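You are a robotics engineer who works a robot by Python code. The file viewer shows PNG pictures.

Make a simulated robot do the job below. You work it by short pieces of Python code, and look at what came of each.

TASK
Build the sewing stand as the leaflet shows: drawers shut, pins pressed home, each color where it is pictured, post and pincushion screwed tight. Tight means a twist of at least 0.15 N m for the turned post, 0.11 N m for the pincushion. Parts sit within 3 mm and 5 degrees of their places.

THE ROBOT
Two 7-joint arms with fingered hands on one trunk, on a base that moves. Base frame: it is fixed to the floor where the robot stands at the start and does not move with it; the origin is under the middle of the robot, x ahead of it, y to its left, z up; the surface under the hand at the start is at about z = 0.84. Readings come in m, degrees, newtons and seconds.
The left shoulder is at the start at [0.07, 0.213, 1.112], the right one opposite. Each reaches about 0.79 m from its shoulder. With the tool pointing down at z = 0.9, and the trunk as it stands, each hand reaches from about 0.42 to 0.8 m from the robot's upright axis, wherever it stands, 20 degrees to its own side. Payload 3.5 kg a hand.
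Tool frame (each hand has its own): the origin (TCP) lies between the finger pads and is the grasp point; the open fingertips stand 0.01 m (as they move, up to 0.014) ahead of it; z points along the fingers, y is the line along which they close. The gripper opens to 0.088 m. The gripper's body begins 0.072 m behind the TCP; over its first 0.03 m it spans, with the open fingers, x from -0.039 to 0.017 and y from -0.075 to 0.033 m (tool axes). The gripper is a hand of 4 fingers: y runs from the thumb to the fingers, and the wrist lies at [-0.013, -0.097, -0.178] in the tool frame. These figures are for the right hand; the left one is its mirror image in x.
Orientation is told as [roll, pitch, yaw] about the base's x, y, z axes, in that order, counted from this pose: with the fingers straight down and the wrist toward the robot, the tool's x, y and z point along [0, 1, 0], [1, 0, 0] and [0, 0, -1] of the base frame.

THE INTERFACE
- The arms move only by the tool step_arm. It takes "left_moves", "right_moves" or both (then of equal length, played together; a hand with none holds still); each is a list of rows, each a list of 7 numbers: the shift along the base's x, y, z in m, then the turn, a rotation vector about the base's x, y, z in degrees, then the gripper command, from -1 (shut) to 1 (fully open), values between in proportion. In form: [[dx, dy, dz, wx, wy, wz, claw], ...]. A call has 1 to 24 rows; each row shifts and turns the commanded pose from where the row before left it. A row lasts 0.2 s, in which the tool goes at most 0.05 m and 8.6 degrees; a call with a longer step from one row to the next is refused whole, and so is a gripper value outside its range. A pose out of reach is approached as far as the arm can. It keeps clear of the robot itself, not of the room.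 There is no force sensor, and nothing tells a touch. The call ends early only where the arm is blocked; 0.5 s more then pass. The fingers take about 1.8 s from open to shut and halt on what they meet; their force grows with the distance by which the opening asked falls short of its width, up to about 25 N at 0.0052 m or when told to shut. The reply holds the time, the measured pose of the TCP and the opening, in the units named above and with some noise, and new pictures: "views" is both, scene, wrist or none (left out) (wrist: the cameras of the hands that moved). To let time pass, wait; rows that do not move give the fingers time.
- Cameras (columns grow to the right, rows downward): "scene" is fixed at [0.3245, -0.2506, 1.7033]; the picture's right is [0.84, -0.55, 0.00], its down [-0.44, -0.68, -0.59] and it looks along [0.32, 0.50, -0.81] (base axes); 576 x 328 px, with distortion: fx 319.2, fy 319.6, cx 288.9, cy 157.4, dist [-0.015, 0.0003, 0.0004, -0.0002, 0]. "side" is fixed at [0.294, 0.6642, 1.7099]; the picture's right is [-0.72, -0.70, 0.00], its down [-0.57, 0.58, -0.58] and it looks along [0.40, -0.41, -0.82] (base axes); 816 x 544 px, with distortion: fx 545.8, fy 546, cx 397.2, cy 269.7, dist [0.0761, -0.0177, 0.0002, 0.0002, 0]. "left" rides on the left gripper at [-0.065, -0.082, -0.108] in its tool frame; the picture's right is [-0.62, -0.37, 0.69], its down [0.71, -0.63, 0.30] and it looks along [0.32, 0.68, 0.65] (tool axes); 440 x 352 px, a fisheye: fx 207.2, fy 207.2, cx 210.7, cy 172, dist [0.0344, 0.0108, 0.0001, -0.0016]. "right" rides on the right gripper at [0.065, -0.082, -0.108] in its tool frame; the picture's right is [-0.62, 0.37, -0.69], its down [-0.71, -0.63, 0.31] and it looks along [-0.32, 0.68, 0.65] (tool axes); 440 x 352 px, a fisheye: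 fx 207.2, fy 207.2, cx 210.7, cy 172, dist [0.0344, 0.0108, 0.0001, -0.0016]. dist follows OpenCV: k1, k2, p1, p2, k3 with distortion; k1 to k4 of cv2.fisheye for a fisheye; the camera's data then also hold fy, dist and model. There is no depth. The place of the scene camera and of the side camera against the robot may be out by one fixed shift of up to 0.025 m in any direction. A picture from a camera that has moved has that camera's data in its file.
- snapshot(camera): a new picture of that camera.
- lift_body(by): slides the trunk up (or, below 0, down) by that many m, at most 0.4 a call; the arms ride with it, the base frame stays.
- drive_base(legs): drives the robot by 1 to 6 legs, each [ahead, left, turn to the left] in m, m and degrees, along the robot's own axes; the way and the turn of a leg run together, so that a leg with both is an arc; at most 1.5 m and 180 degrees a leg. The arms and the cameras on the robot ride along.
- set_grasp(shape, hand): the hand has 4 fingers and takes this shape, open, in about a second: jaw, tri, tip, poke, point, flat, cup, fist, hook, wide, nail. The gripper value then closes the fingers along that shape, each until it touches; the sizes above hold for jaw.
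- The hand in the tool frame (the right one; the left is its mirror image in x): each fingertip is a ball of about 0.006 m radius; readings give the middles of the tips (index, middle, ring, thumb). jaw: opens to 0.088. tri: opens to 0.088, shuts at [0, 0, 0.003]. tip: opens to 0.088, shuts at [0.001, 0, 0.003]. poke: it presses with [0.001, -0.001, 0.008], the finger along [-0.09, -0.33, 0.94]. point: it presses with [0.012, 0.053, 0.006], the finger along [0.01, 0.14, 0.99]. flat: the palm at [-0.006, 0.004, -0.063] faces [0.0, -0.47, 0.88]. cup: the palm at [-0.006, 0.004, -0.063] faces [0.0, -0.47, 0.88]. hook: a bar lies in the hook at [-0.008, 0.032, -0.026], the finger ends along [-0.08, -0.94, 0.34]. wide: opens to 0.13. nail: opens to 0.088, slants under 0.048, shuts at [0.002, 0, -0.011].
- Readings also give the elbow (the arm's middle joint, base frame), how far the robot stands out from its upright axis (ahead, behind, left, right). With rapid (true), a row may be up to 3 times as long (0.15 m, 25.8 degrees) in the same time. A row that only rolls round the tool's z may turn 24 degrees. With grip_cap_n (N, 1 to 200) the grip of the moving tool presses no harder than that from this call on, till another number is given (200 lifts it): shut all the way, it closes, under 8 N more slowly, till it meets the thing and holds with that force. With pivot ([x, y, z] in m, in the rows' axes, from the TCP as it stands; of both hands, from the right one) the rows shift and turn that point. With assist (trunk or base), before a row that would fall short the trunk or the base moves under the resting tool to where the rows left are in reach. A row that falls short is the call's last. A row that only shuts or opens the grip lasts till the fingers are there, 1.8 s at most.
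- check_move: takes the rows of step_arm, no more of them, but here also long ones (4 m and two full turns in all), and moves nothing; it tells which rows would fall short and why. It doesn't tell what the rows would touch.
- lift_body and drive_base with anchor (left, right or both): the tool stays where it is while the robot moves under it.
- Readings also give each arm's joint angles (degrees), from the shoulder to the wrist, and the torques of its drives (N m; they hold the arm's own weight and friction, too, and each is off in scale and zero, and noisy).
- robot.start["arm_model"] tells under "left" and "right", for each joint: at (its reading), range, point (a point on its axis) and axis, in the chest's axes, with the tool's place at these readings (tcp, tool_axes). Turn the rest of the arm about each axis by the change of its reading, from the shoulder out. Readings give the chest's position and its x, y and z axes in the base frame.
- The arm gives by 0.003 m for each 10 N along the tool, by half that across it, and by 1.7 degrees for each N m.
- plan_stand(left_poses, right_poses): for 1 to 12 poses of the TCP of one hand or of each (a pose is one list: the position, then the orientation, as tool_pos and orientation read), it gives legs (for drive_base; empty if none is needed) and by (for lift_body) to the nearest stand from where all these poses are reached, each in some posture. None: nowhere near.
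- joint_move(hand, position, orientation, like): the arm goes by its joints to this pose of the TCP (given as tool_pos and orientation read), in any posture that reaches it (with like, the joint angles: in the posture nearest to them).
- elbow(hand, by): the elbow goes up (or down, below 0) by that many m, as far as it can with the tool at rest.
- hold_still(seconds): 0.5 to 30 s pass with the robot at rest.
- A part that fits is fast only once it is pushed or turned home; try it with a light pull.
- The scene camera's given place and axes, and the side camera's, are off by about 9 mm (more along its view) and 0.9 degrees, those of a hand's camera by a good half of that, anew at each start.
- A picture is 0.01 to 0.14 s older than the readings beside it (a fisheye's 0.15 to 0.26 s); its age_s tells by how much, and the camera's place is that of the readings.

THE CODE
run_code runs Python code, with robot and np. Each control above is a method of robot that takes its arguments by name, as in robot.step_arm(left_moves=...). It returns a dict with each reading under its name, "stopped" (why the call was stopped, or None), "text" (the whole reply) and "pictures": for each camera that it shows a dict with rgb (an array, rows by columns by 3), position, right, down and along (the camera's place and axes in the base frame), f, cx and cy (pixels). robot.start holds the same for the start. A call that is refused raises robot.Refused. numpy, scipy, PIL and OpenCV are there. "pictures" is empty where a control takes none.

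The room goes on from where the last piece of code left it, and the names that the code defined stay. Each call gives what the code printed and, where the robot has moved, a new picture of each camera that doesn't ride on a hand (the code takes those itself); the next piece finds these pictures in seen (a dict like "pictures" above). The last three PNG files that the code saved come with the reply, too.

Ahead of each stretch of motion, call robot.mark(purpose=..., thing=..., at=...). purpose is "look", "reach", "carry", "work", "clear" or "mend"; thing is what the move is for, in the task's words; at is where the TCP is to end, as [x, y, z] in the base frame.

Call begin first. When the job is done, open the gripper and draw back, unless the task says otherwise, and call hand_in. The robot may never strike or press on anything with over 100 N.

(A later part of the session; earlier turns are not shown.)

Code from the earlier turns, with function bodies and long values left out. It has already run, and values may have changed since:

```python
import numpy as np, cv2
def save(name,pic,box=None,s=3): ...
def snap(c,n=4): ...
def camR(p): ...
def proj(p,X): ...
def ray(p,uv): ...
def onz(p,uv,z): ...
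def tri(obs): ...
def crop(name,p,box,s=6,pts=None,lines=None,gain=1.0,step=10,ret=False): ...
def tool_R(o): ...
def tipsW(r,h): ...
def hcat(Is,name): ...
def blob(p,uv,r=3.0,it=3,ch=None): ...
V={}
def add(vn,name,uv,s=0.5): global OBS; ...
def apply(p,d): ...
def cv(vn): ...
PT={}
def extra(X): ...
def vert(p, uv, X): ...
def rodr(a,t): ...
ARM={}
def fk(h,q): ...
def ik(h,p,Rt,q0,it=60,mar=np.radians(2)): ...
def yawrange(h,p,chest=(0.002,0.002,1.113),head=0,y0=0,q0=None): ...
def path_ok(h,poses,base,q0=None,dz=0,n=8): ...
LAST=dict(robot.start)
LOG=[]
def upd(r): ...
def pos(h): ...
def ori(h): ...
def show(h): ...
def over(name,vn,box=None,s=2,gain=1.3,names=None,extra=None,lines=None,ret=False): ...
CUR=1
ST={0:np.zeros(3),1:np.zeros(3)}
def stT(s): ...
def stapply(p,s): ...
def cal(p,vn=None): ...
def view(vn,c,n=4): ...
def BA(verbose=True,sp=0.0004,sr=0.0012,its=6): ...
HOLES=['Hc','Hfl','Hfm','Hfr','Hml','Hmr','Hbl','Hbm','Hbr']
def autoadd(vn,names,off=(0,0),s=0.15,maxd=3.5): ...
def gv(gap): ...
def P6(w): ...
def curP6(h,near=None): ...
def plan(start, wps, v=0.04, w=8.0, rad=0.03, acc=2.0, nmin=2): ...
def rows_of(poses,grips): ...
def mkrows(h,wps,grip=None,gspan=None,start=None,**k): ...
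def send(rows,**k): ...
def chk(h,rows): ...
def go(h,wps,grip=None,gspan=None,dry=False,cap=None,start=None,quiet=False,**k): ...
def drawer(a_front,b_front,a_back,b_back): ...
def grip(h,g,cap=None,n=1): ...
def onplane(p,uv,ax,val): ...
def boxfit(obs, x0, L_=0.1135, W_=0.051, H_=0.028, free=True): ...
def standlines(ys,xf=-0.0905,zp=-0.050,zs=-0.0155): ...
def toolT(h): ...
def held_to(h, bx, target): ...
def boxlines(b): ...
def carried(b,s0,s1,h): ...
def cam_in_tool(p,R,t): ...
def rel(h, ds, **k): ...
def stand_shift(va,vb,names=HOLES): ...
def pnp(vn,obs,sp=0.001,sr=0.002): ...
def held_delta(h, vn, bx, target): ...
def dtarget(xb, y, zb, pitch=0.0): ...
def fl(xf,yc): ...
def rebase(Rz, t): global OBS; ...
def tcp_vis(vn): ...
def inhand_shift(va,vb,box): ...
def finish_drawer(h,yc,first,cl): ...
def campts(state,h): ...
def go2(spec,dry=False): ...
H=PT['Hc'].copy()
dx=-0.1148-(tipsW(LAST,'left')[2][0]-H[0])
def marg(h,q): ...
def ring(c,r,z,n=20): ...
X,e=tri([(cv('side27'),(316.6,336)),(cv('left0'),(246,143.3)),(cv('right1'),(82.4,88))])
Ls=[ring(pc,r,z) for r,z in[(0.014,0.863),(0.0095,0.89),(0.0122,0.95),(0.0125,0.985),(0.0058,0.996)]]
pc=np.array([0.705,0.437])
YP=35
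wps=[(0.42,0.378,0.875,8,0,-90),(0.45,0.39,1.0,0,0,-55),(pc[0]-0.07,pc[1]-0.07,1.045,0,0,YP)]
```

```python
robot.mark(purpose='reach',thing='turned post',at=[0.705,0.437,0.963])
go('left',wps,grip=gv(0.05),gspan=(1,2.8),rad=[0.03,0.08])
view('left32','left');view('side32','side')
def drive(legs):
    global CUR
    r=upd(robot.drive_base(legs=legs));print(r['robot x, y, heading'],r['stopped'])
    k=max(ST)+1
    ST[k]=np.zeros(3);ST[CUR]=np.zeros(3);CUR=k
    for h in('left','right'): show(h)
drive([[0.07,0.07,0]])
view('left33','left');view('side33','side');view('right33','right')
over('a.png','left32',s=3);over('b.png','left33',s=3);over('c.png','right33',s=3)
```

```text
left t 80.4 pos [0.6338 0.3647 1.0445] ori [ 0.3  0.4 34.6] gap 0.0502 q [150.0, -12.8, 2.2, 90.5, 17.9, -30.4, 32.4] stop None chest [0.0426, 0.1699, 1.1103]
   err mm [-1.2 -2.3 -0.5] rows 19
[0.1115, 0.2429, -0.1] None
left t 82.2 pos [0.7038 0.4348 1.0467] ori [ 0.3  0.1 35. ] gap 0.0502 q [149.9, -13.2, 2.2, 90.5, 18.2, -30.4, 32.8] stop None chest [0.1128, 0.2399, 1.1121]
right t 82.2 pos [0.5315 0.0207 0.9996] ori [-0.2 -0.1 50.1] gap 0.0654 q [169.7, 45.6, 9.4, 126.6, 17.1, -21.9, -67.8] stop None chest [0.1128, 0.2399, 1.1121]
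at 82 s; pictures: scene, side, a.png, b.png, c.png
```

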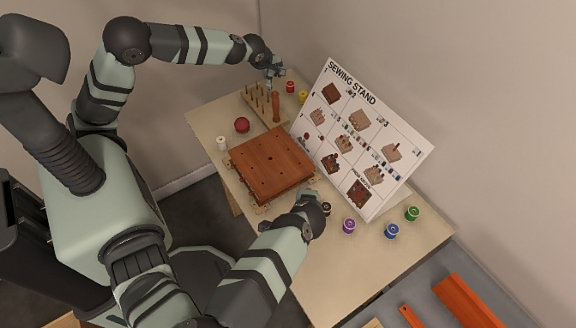

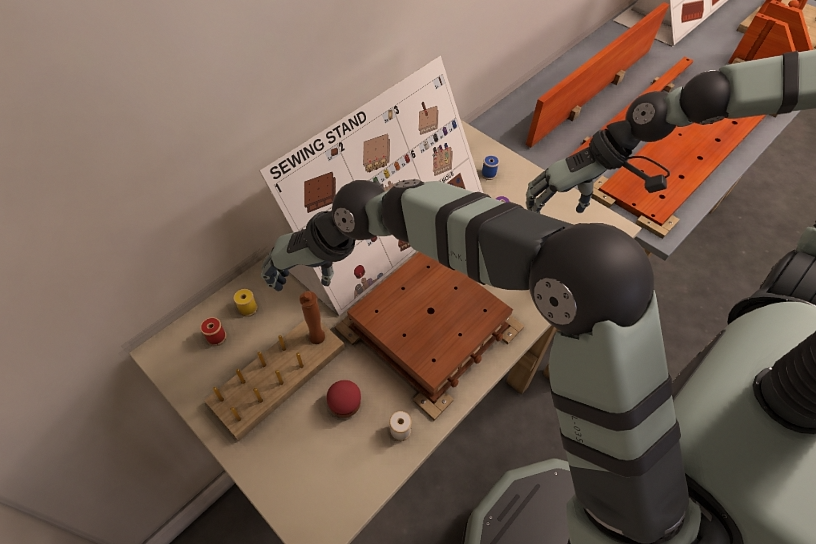

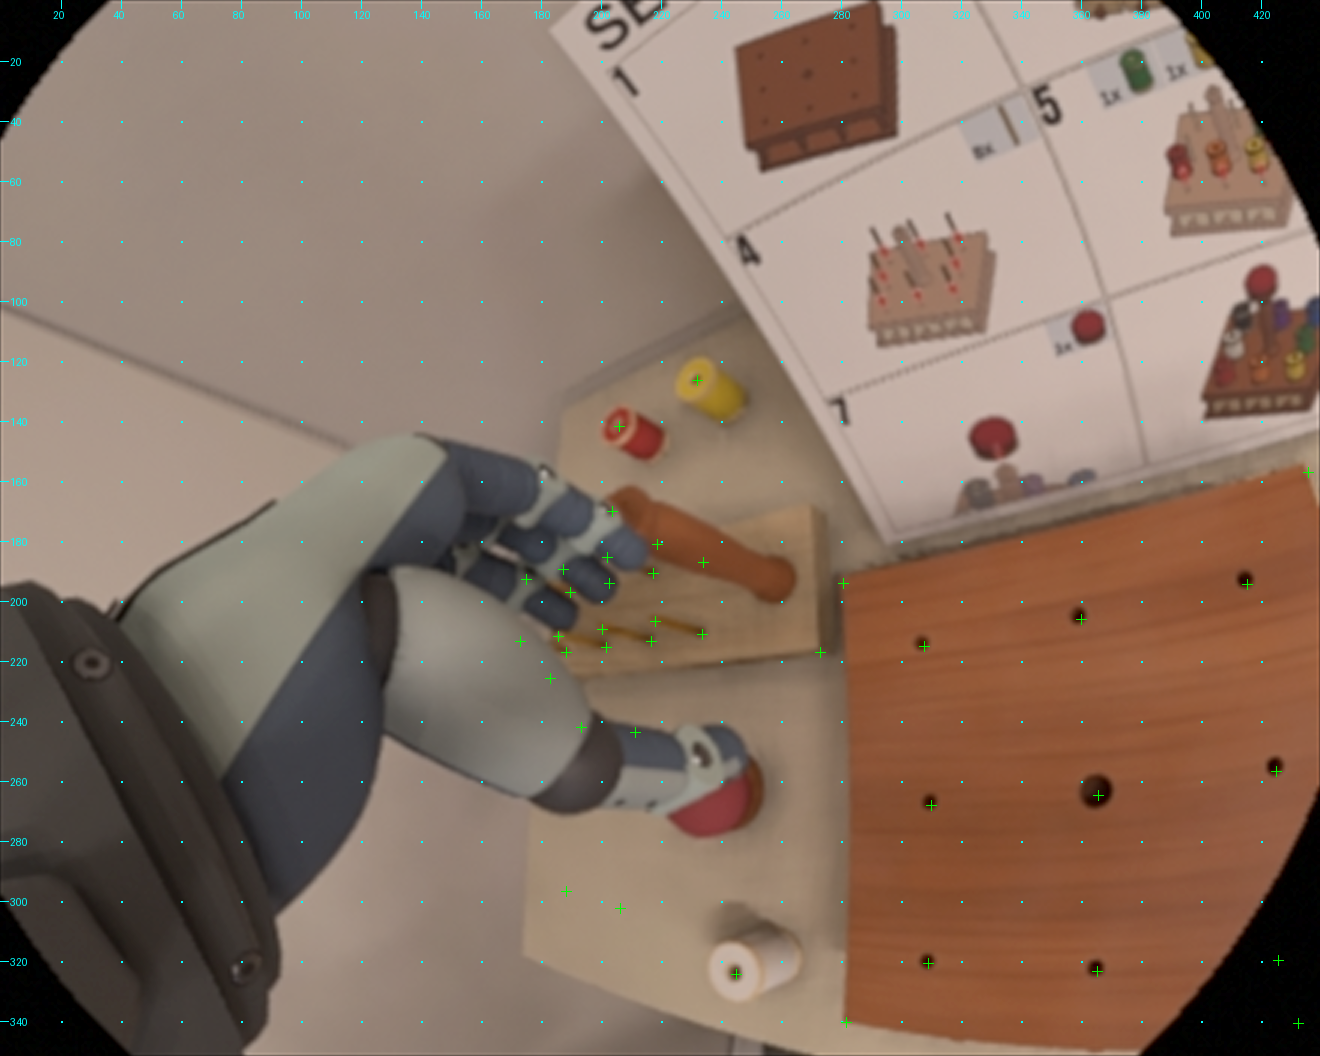

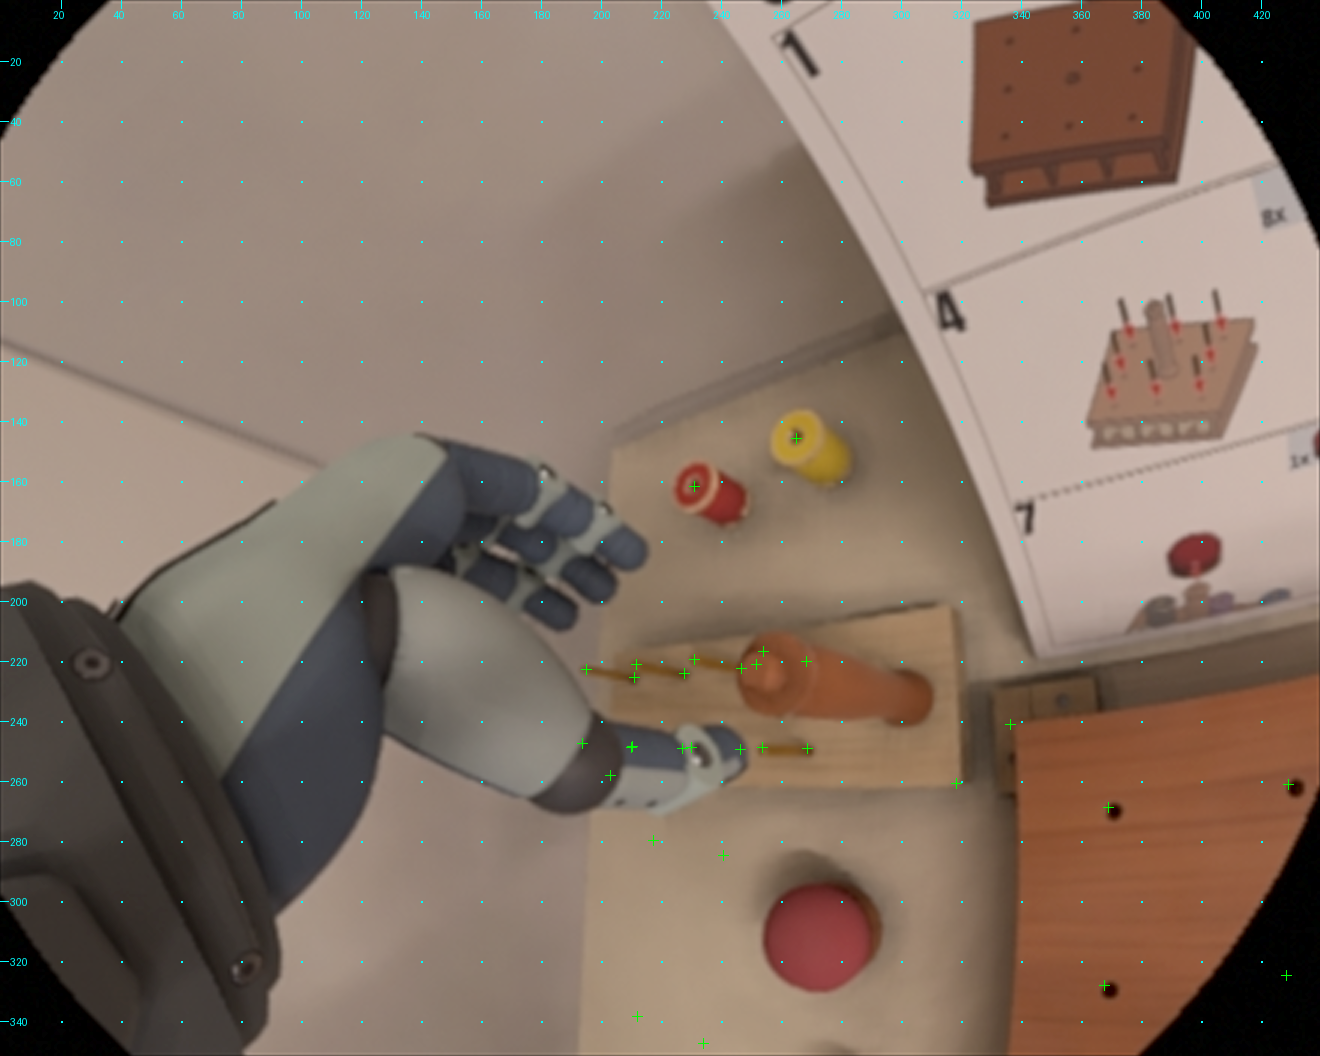

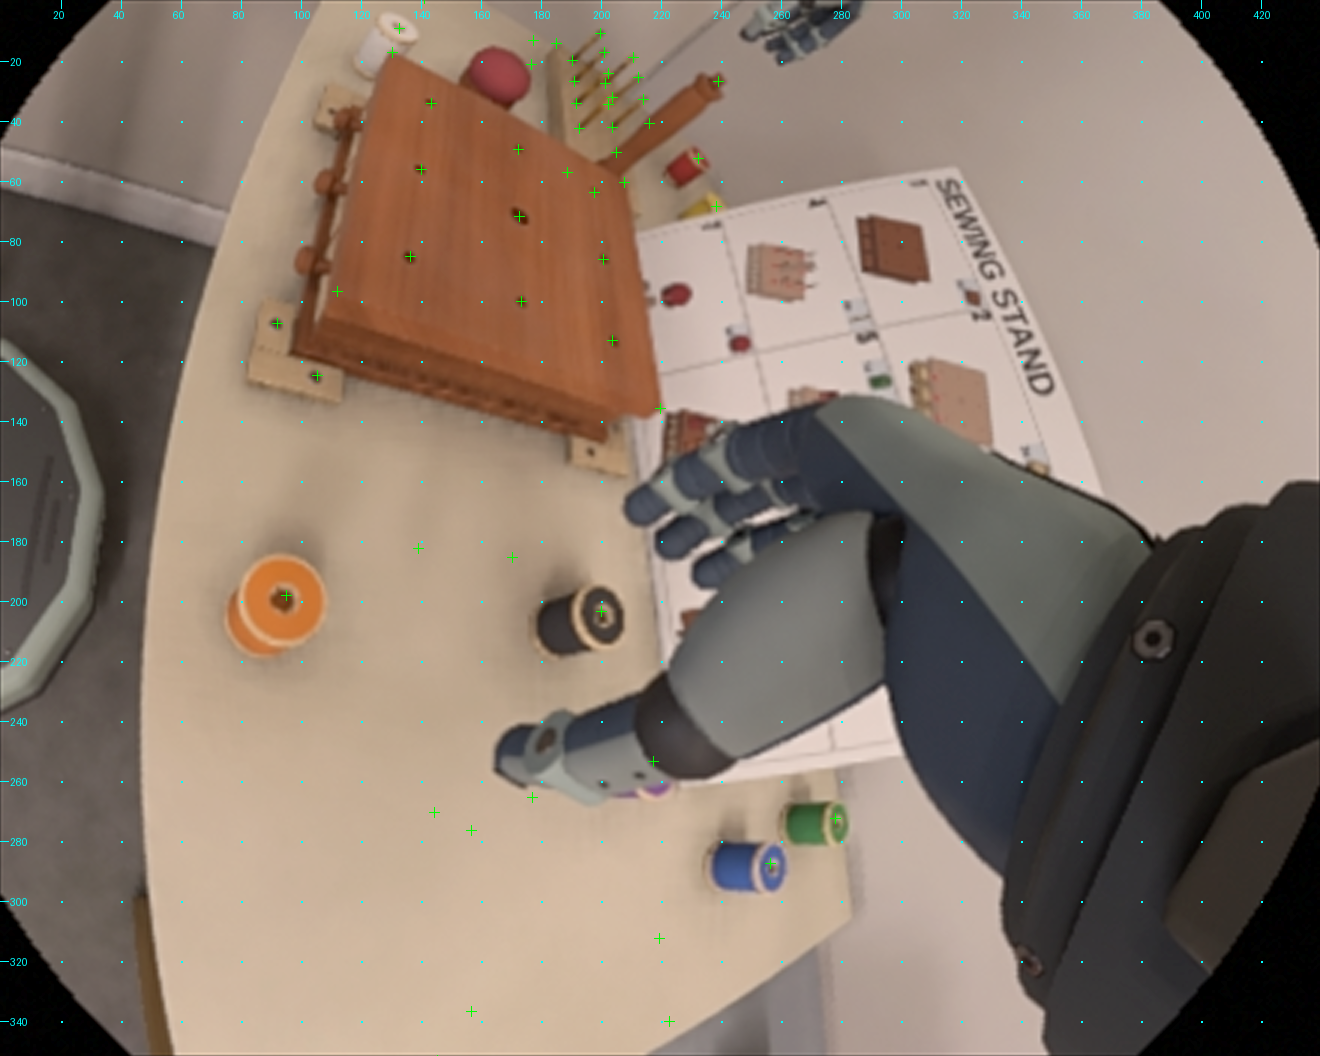

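```python
autoadd('left32',HOLES+['Swhite','Syellow']);autoadd('left33',HOLES+['Syellow'],off=(1.5,1.2));autoadd('right33',HOLES+['Sorange','Sblack'],s=.2)
add('left32','Sred',(206.3,141.6),.5);add('left33','Sred',(231.3,161.5),.5);add('right33','Sblue',(256.8,288.3),.4);add('right33','Sgreen',(278.3,273.5),.4)
BA(sp=0.001,sr=0.002);H=PT['Hc'].copy();print(PT['Pt'])
pc=PT['Pt'][:2]
Ls=[ring(pc,r,z) for r,z in[(0.014,0.863),(0.0133,0.985),(0.0058,0.996)]]
hcat([over('','left33',(235,195,325,260),10,names=['Pt'],lines=Ls,gain=1.5,ret=True),over('','left32',(190,150,275,215),10,names=['Pt'],lines=Ls,gain=1.5,ret=True)],'a.png')
hcat([over('','right33',(190,15,250,65),10,names=[],lines=Ls,gain=1.5,ret=True),over('','side31',(290,280,340,350),10,names=[],lines=Ls,gain=1.5,ret=True),over('','side33',(290,280,340,350),10,names=[],lines=Ls,gain=1.5,ret=True)],'b.png')
```

```text
left32 {'Hc': ([-0.4, -1.3], True), 'Hfl': ([-0.7, -1.0], True), 'Hfm': ([-0.6, -1.3], True), 'Hfr': ([0.0, 0.0], False), 'Hml': ([-0.9, -1.4], True), 'Hmr': ([-0.7, -2.0], True), 'Hbl': ([-1.0, -1.3], True), 'Hbm': ([-1.0, -1.5], True), 'Hbr': ([-1.0, -2.0], True), 'Swhite': ([-0.8, -0.8], True), 'Syellow': ([-0.5, -0.6], True)}
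left33 {'Hc': ([1.5, 1.2], False), 'Hml': ([1.7, 1.7], True), 'Hbl': ([1.9, 1.1], True), 'Hbm': ([2.2, 1.1], True), 'Syellow': ([-0.1, -0.9], True)}
right33 {'Hc': ([-0.2, -0.3], True), 'Hfl': ([-0.7, -0.5], True), 'Hfm': ([-0.6, -0.3], True), 'Hfr': ([-0.6, 0.0], True), 'Hml': ([-0.1, -0.4], True), 'Hmr': ([-0.2, -0.0], True), 'Hbl': ([-0.1, -0.8], False), 'Hbm': ([0.2, -0.3], True), 'Hbr': ([0.3, -0.0], True), 'Sorange': ([-1.4, 1.5], True), 'Sblack': ([-4.2, -0.2], False)}
rms 0.56 Hc [0.5838 0.2745 0.9007] sd mm [0.86 0.86 0.6 ] pitch [0.0661 0.0001 0.    ]
scene [ -7.    0.5 -12.3] [-0.23 -0.13 -0.11] sd [2.7 2.3 1.6] [0.12 0.15 0.12]
side [ 2.4  6.7 -2. ] [ 0.18  0.29 -0.32] sd [2.1 2.  1.4] [0.11 0.12 0.1 ]
left [-2.2 -3.4 -3.4] [ 0.02  0.47 -0.15] sd [0.5 0.5 0.7] [0.09 0.1  0.08]
right [ 4.2  4.6 -3. ] [ 0.38 -0.33  0.02] sd [0.4 0.4 0.6] [0.08 0.08 0.07]
stands {0: array([-0.0029, -0.002 ,  0.0022]), 1: array([-0.002 , -0.0025,  0.0001])}
  vd right27 [-0.39  0.98 -1.02] [-0.01 -0.01  0.05]
  vd left32 [ 0.66  1.37 -0.81] [0.08 0.   0.04]
  vd left33 [0.97 0.44 1.06] [-0.08  0.09  0.01]
  vd right33 [-0.54  0.34  0.63] [-0.09 -0.09  0.  ]
[0.7041 0.4353 0.9945]
at 82 s; pictures: a.png, b.png
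```

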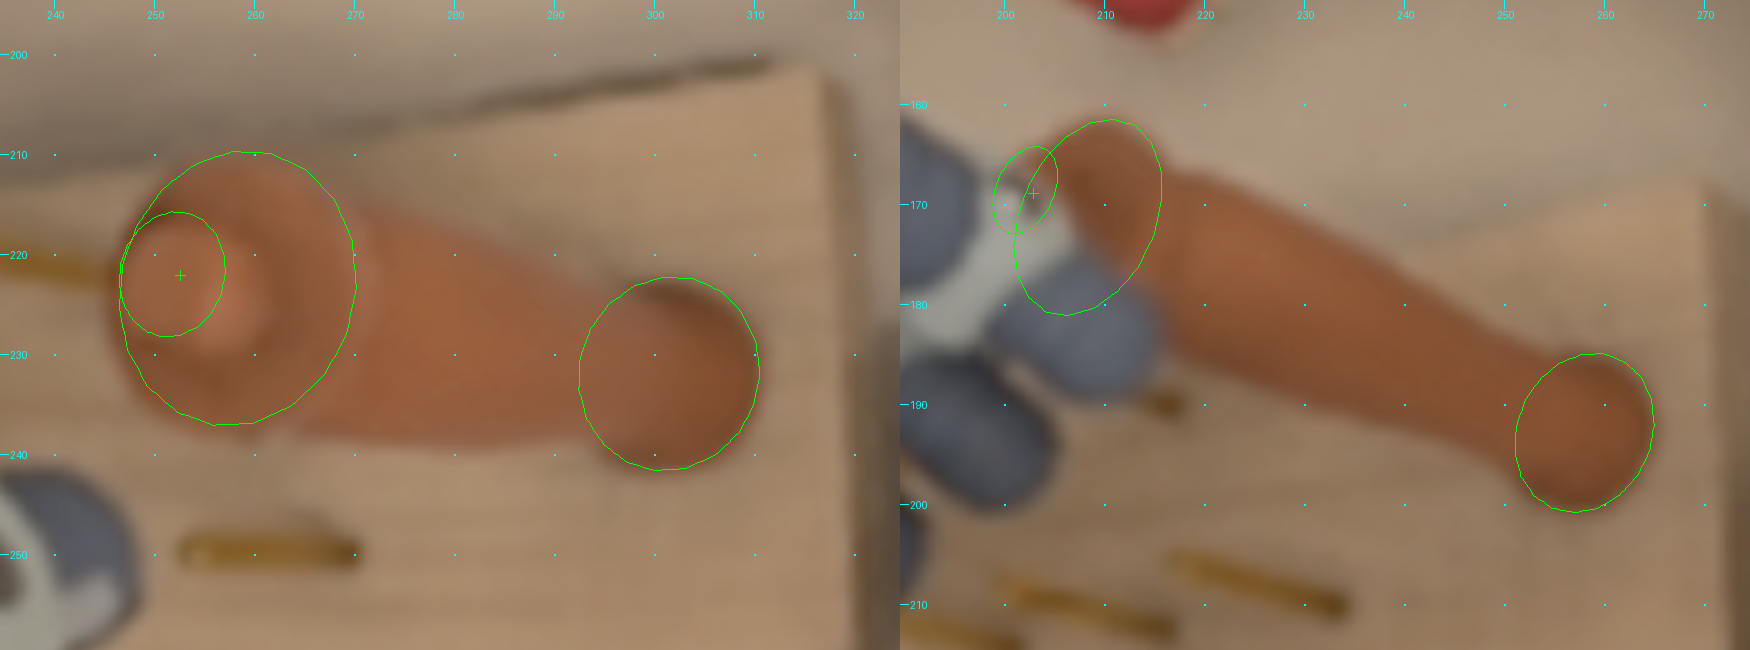

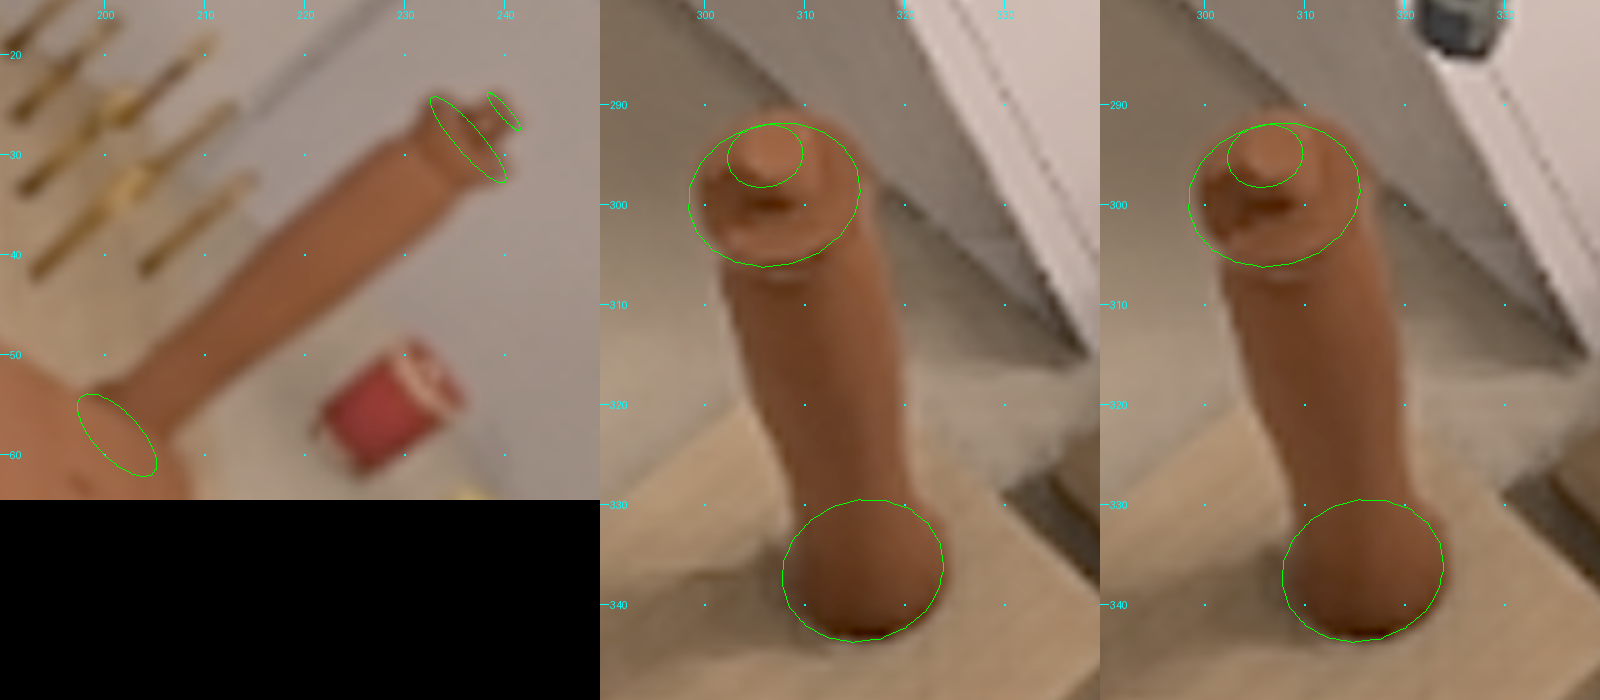

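```python
pc=np.array([0.7033,0.4343])
OFFL=np.array([0.002,-0.0015,0])   # where a round thing sits in the left hand's jaw
t=tcp_vis('left33');R=tool_R([0,0,YP])
tg=np.r_[pc,0.958]-R@OFFL;d=tg-t;print(t,d)
robot.mark(purpose='reach',thing='turned post',at=[float(x) for x in tg])
o=ori('left')
rel('left',[(d[0],d[1],-0.03,-o[0],-o[1],YP-o[2]),(*d,-o[0],-o[1],YP-o[2])],v=0.03,rad=0.015)
view('left34','left')
grip('left',-1,cap=15)
view('left35','left');view('side35','side');view('right35','right')
hcat([over('','left34',(150,140,320,280),5,names=[],gain=1.5,ret=True),over('','left35',(150,140,320,280),5,names=[],gain=1.5,ret=True)],'a.png')
hcat([over('','right35',(190,0,270,70),10,names=[],gain=1.5,ret=True),over('','side35',(270,260,360,350),8,names=[],gain=1.5,ret=True)],'b.png')
```

```text
[0.7041 0.4339 1.0438] [ 0.0015 -0.0004 -0.0858]
left t 83.5 pos [0.7064 0.4332 0.9595] ori [ 0.   0.1 34.9] gap 0.0502 q [140.6, -11.7, 5.3, 94.1, 22.0, -17.7, 35.9] stop None chest [0.1132, 0.24, 1.1121]
   err mm [ 1.1 -1.2 -1.4] rows 5
left t 85.5 pos [0.7066 0.4335 0.9593] ori [ 0.   0.1 34.9] gap 0.0193 q [140.6, -11.7, 5.2, 94.1, 22.0, -17.7, 35.9] stop None chest [0.1134, 0.2402, 1.1121]
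   tips [[-0.0066, 0.014, 0.0032], [0.0104, 0.0146, 0.0026], [0.0225, 0.0102, -0.0001], [0.0004, -0.0154, 0.0022]]
at 86 s; pictures: scene, side, a.png, b.png
```

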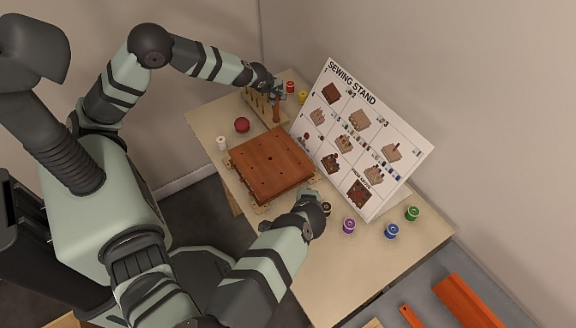

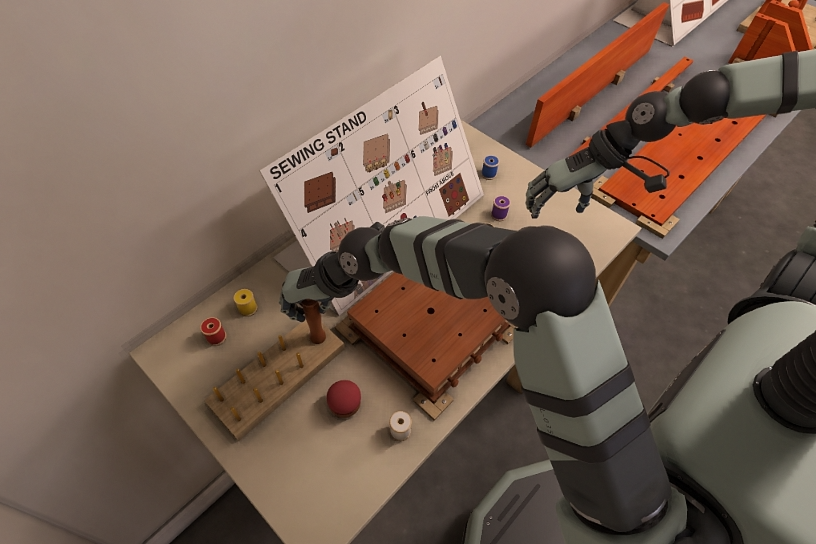

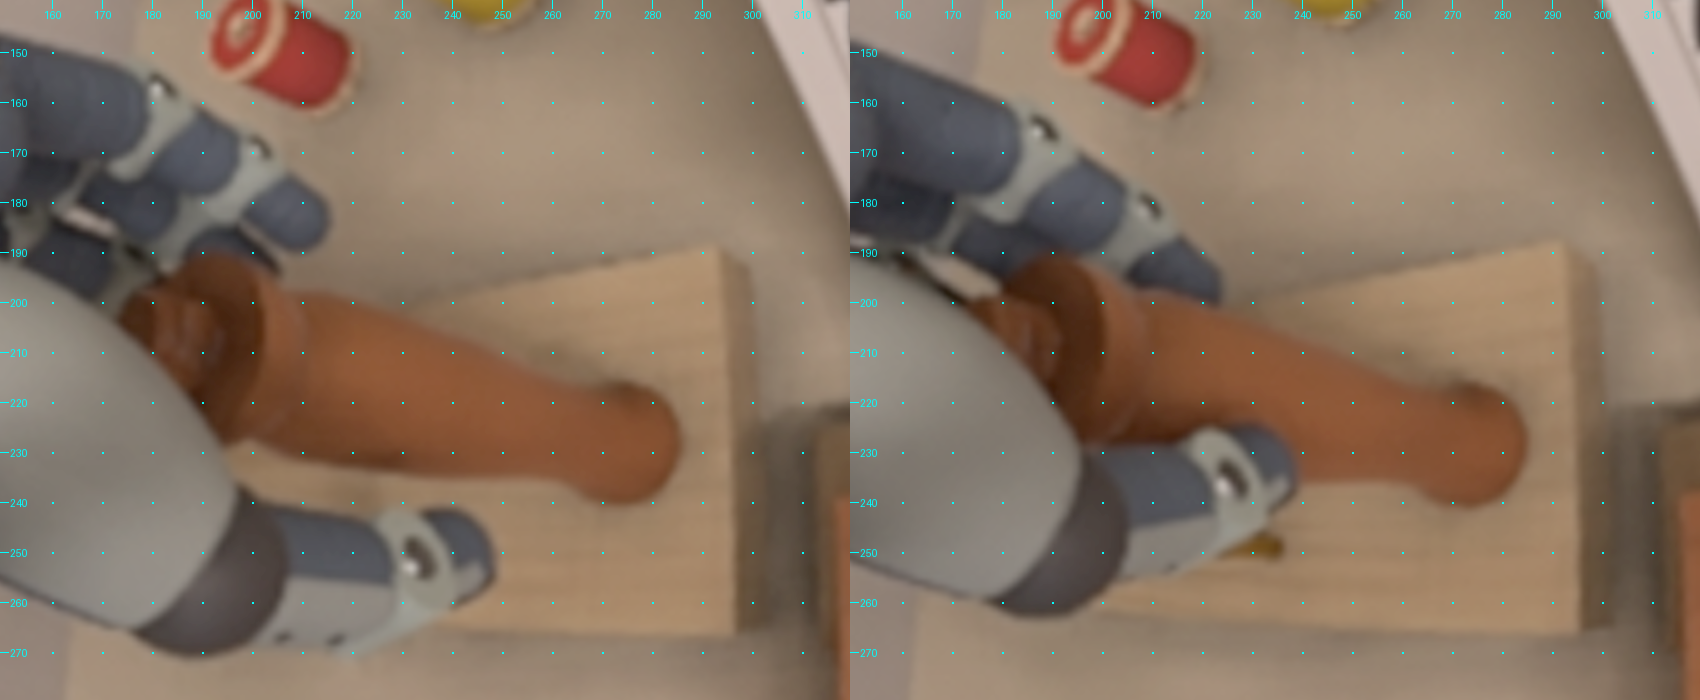

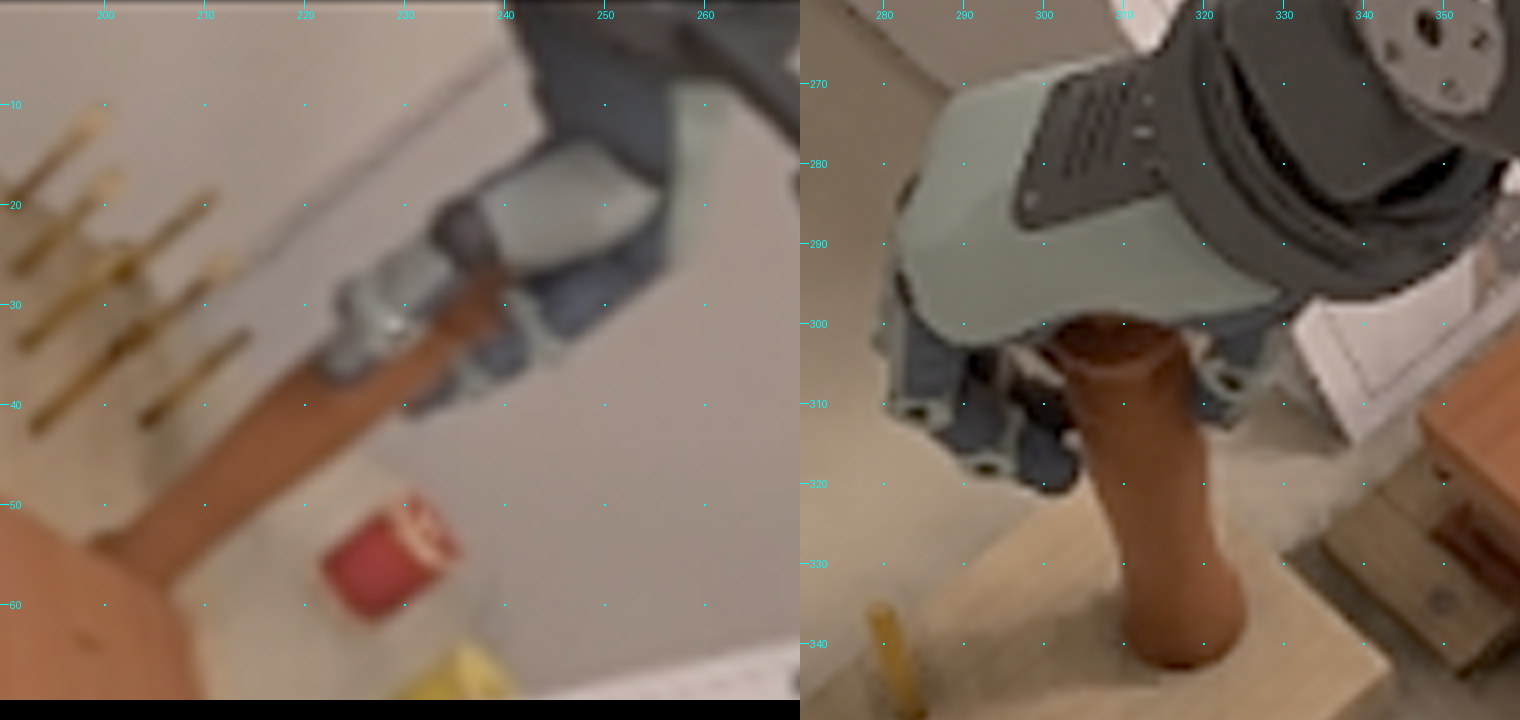

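```python
dP=np.r_[H[:2]-pc,H[2]+0.025-0.8628];print(dP)
robot.mark(purpose='carry',thing='turned post',at=[float(x) for x in pos('left')+dP])
wps=[(0,0,0.03),(0,0,0.085),(dP[0],dP[1],0.085),dP]
rel('left',wps,v=0.03,rad=[0.01,0.035,0.02],acc=3,dry=True)
rel('left',wps,v=0.03,rad=[0.01,0.035,0.02],acc=3)
def views(tag,cams=('left','side','right')):
    for c in cams: view(c+str(tag),c)
views(36)
over('a.png','left36',(160,140,400,320),5,names=HOLES,gain=1.5)
hcat([over('','right36',(130,20,240,110),9,names=HOLES,gain=1.5,ret=True),over('','side36',(385,230,475,340),7,names=HOLES,gain=1.5,ret=True)],'b.png')
```

```text
[-0.1195 -0.1598  0.0629]
13 every row is in reach
left fingertips at the last pose, as now bent (base frame): [[0.602, 0.278, 1.019], [0.593, 0.292, 1.019], [0.582, 0.299, 1.022], [0.574, 0.266, 1.02]]
left t 88.6 pos [0.5859 0.2733 1.0232] ori [ 0.1  0.  35. ] gap 0.0192 q [150.8, -10.3, 49.9, 102.2, 61.4, -25.3, 42.0] stop None chest [0.1127, 0.2397, 1.112]
   err mm [-1.2 -0.4  1. ] rows 13
at 89 s; pictures: scene, side, a.png, b.png
```

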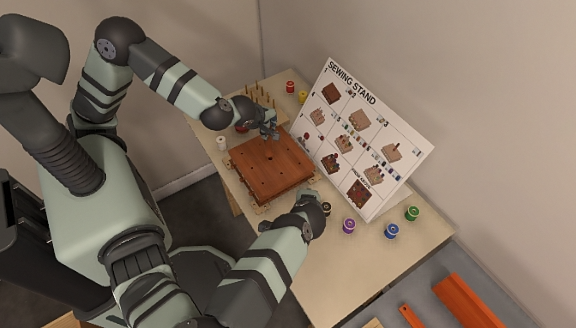

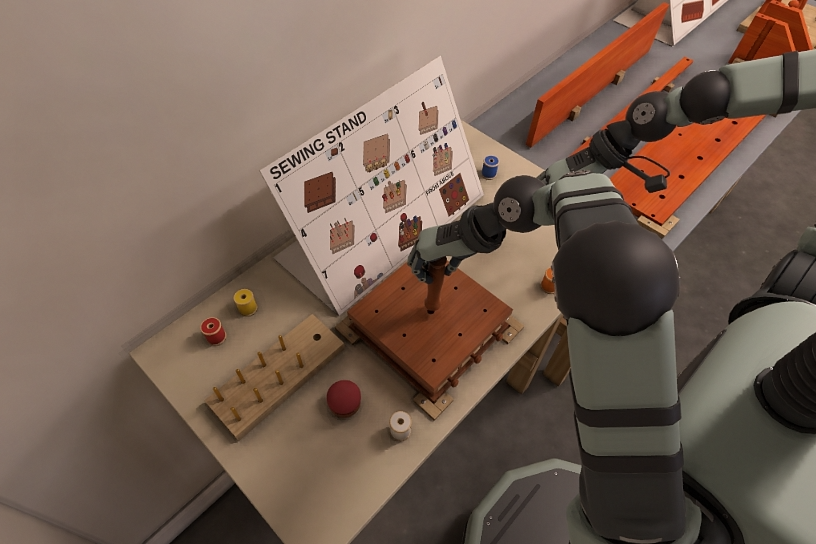

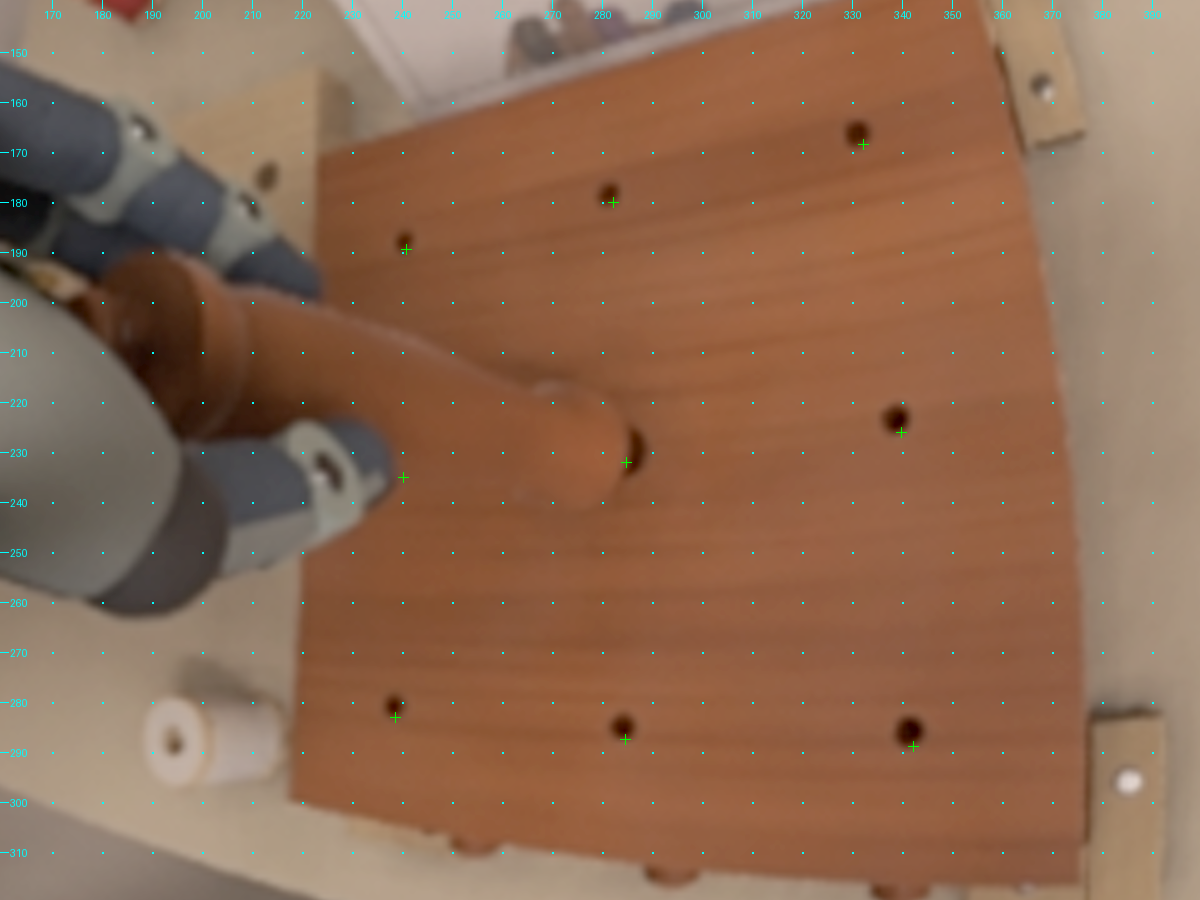

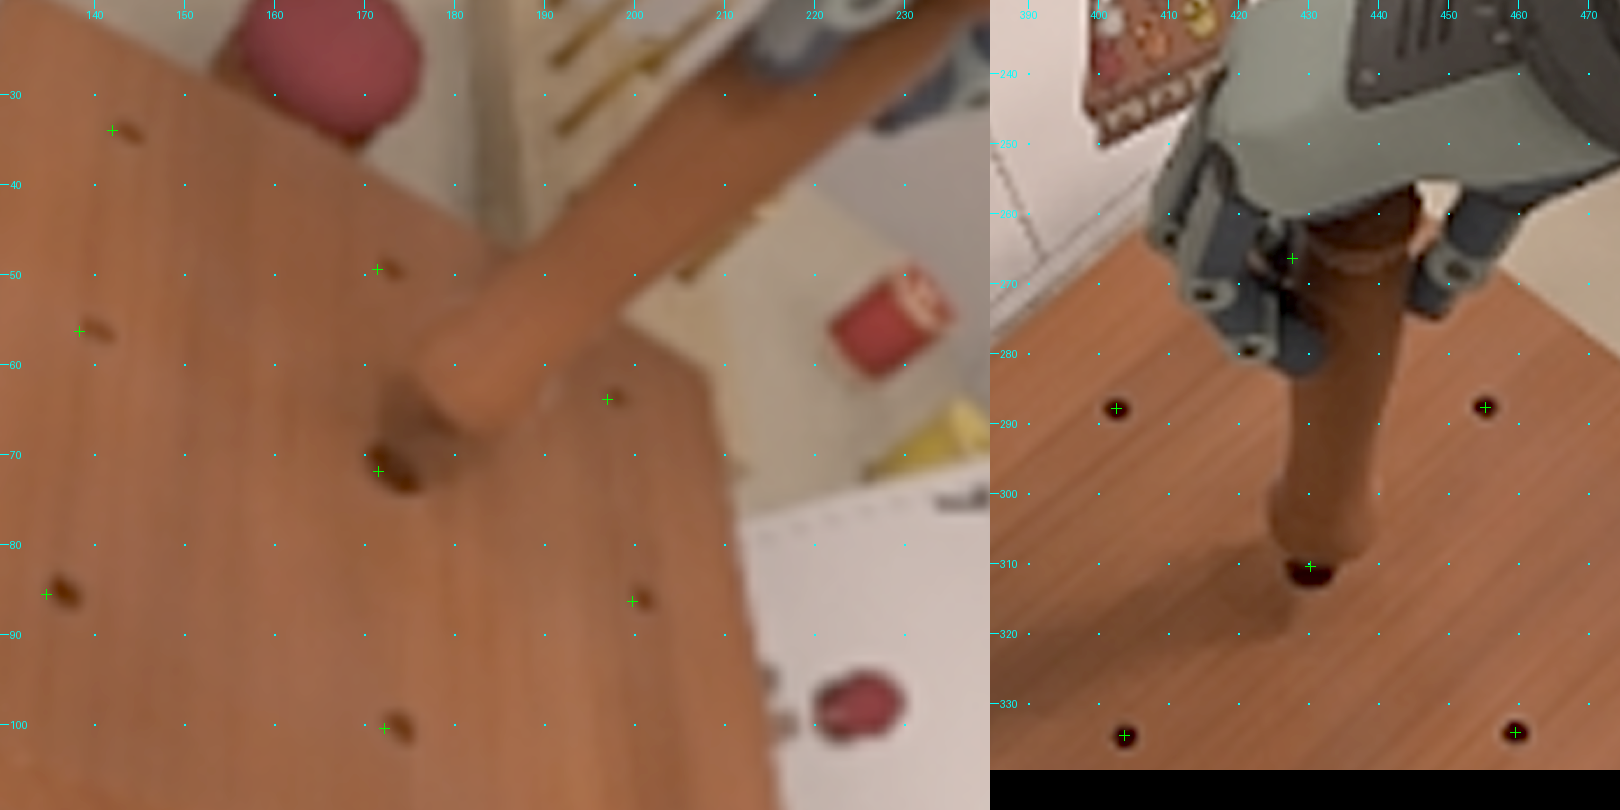

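```python
autoadd('left36',[n for n in HOLES if n not in('Hc','Hml')]+['Swhite'],off=(-.5,-2));autoadd('right36',[n for n in HOLES if n!='Hc']+['Sorange'],off=(1.5,0),s=.2)
BA(sp=0.001,sr=0.002);H=PT['Hc'].copy()
def diffview(va,vb,g=6):
    p=dict(cv(va));a=V[va]['rgb'].astype(float);b=V[vb]['rgb'].astype(float)
    p['rgb']=np.clip(128+g*(a-b*np.median(a)/np.median(b)),0,255).astype(np.uint8);return p
def stretch(p,box):
    q=dict(p);x0,y0,x1,y1=[int(v) for v in box];im=p['rgb'].astype(float);r=im[max(y0,0):y1,max(x0,0):x1].reshape(-1,3)
    lo,hi=np.percentile(r,3,0),np.percentile(r,97,0);q['rgb']=np.clip((im-lo)/(hi-lo)*255,0,255).astype(np.uint8);return q
def postlines(f,tilt=(0,0)):
    return [ring(f[:2]+np.array(tilt)*h,r,f[2]+h) for r,h in[(0.014,0.0),(0.0095,0.027),(0.0125,0.087),(0.0133,0.122)]]
def showpost(f,tilt,tag,name):
    Is=[]
    for vn,box,s in[('left%s'%tag,(235,195,305,260),9),('right%s'%tag,(160,35,210,85),11),('side%s'%tag,(412,262,456,322),10)]:
        p=stretch(cv(vn),box);Is.append(crop('',p,box,s,lines=[proj(p,l) for l in postlines(f,tilt)]+[proj(p,ring(H,0.006,H[2]))],ret=True))
    hcat(Is,name)
f=np.r_[H[:2],H[2]+0.025]
showpost(f,(0,0),36,'a.png')
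print(inhand_shift('left35','left36',(182,192,212,226)),tcp_vis('left36'))
```

```text
left36 {'Hfl': ([-0.3, -2.4], True), 'Hfm': ([-0.6, -2.6], True), 'Hfr': ([-0.9, -3.0], True), 'Hmr': ([-1.1, -2.5], True), 'Hbl': ([-0.6, -1.4], True), 'Hbm': ([-1.0, -1.8], True), 'Hbr': ([-1.3, -2.2], True), 'Swhite': ([-0.2, -1.7], True)}
right36 {'Hfl': ([1.9, 0.2], True), 'Hfm': ([1.9, -0.1], True), 'Hfr': ([2.0, -0.2], True), 'Hml': ([1.7, -0.1], True), 'Hmr': ([1.7, -0.2], True), 'Hbl': ([0.9, -0.4], True), 'Hbm': ([1.2, -0.4], True), 'Hbr': ([1.4, -0.4], True), 'Sorange': ([2.8, -0.9], True)}
rms 0.58 Hc [0.5852 0.2751 0.9007] sd mm [0.66 0.66 0.59] pitch [0.066  0.0002 0.0001]
scene [ -5.5  -0.8 -11.3] [-0.24 -0.17 -0.15] sd [2.6 2.2 1.5] [0.12 0.14 0.11]
side [ 0.9  6.4 -1.2] [ 0.18  0.29 -0.37] sd [1.9 1.9 1.4] [0.11 0.11 0.09]
left [-2.3 -3.4 -3.4] [ 0.01  0.48 -0.16] sd [0.5 0.5 0.6] [0.09 0.09 0.08]
right [ 4.2  4.6 -2.9] [ 0.36 -0.35 -0.  ] sd [0.4 0.4 0.6] [0.07 0.07 0.06]
stands {0: array([-0.0013, -0.0013,  0.0028]), 1: array([-0.0005, -0.0019,  0.0008])}
  vd left33 [ 0.82 -0.32  1.92] [-0.06  0.04 -0.04]
  vd right33 [0.31 0.12 1.73] [-0.06 -0.05 -0.01]
  vd left36 [ 0.02  0.88 -1.03] [-0.04  0.03  0.05]
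  vd right36 [-0.8   0.29 -0.97] [-0.07 -0.08 -0.02]
(array([-0.7 , -0.76]), 0.925) [0.5855 0.2733 1.0237]
at 89 s; pictures: a.png
```

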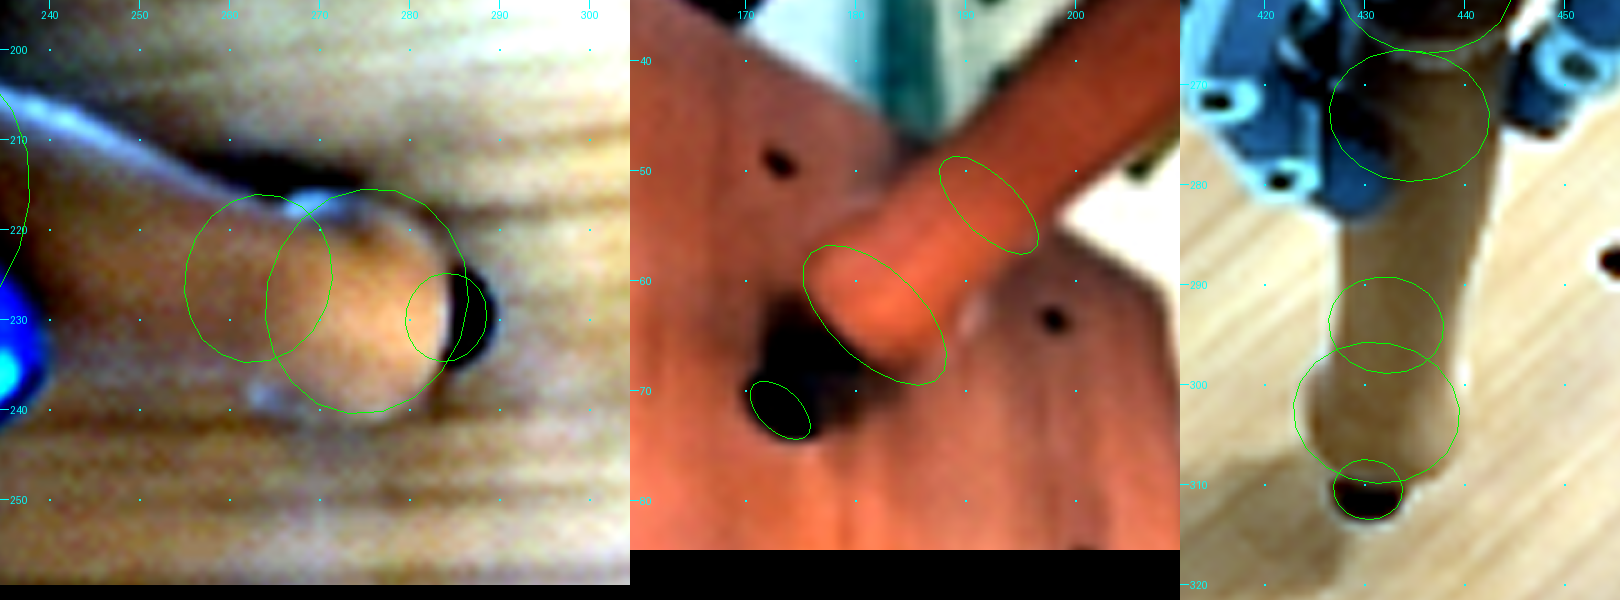

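```python
L,Rr,S=cv('left36'),cv('right36'),cv('side36')
X,e=tri([(L,(272.9,228.6)),(Rr,(182.5,60.7)),(S,(431.6,302.2))]);print('foot',(X-H)*1000,e)
# same outline while it stood in the rack
o35=[(PT['Sred'],(197.3,146.5),1),(PT['K1'],(295.2,266),.6),(PT['q8'],(233.5,249.2),.6)]
L35=pnp('left35',o35);print('in rack',onz(L35,(272.7,228.4),0.8668),PT['Pt'])
def showpost(f,tilt,tag,name):
    Is=[]
    for vn,box,s in[('left%s'%tag,(170,180,305,260),6),('right%s'%tag,(160,0,260,85),7),('side%s'%tag,(412,250,456,322),8)]:
        p=cv(vn);Is.append(crop('',p,box,s,gain=1.5,lines=[proj(p,l) for l in postlines(f,tilt)]+[proj(p,ring(H,0.006,H[2]))],ret=True))
    hcat(Is,name)
f=X-[0,0,0.004];showpost(f,(0,0),36,'a.png')
```

```text
foot [-1.4327  0.8449 29.1213] [array([-0.2,  0.4]), array([0.2, 0.3]), array([0. , 0.1])]
pnp left35 [ 1.27  0.11 -0.87] [ 0.01  0.07 -0.01] res [-0.5 -1.9  0.   1.   1.3 -0.2]
in rack [0.7033 0.4341 0.8668] [0.7053 0.4359 0.9945]
at 89 s; pictures: a.png
```

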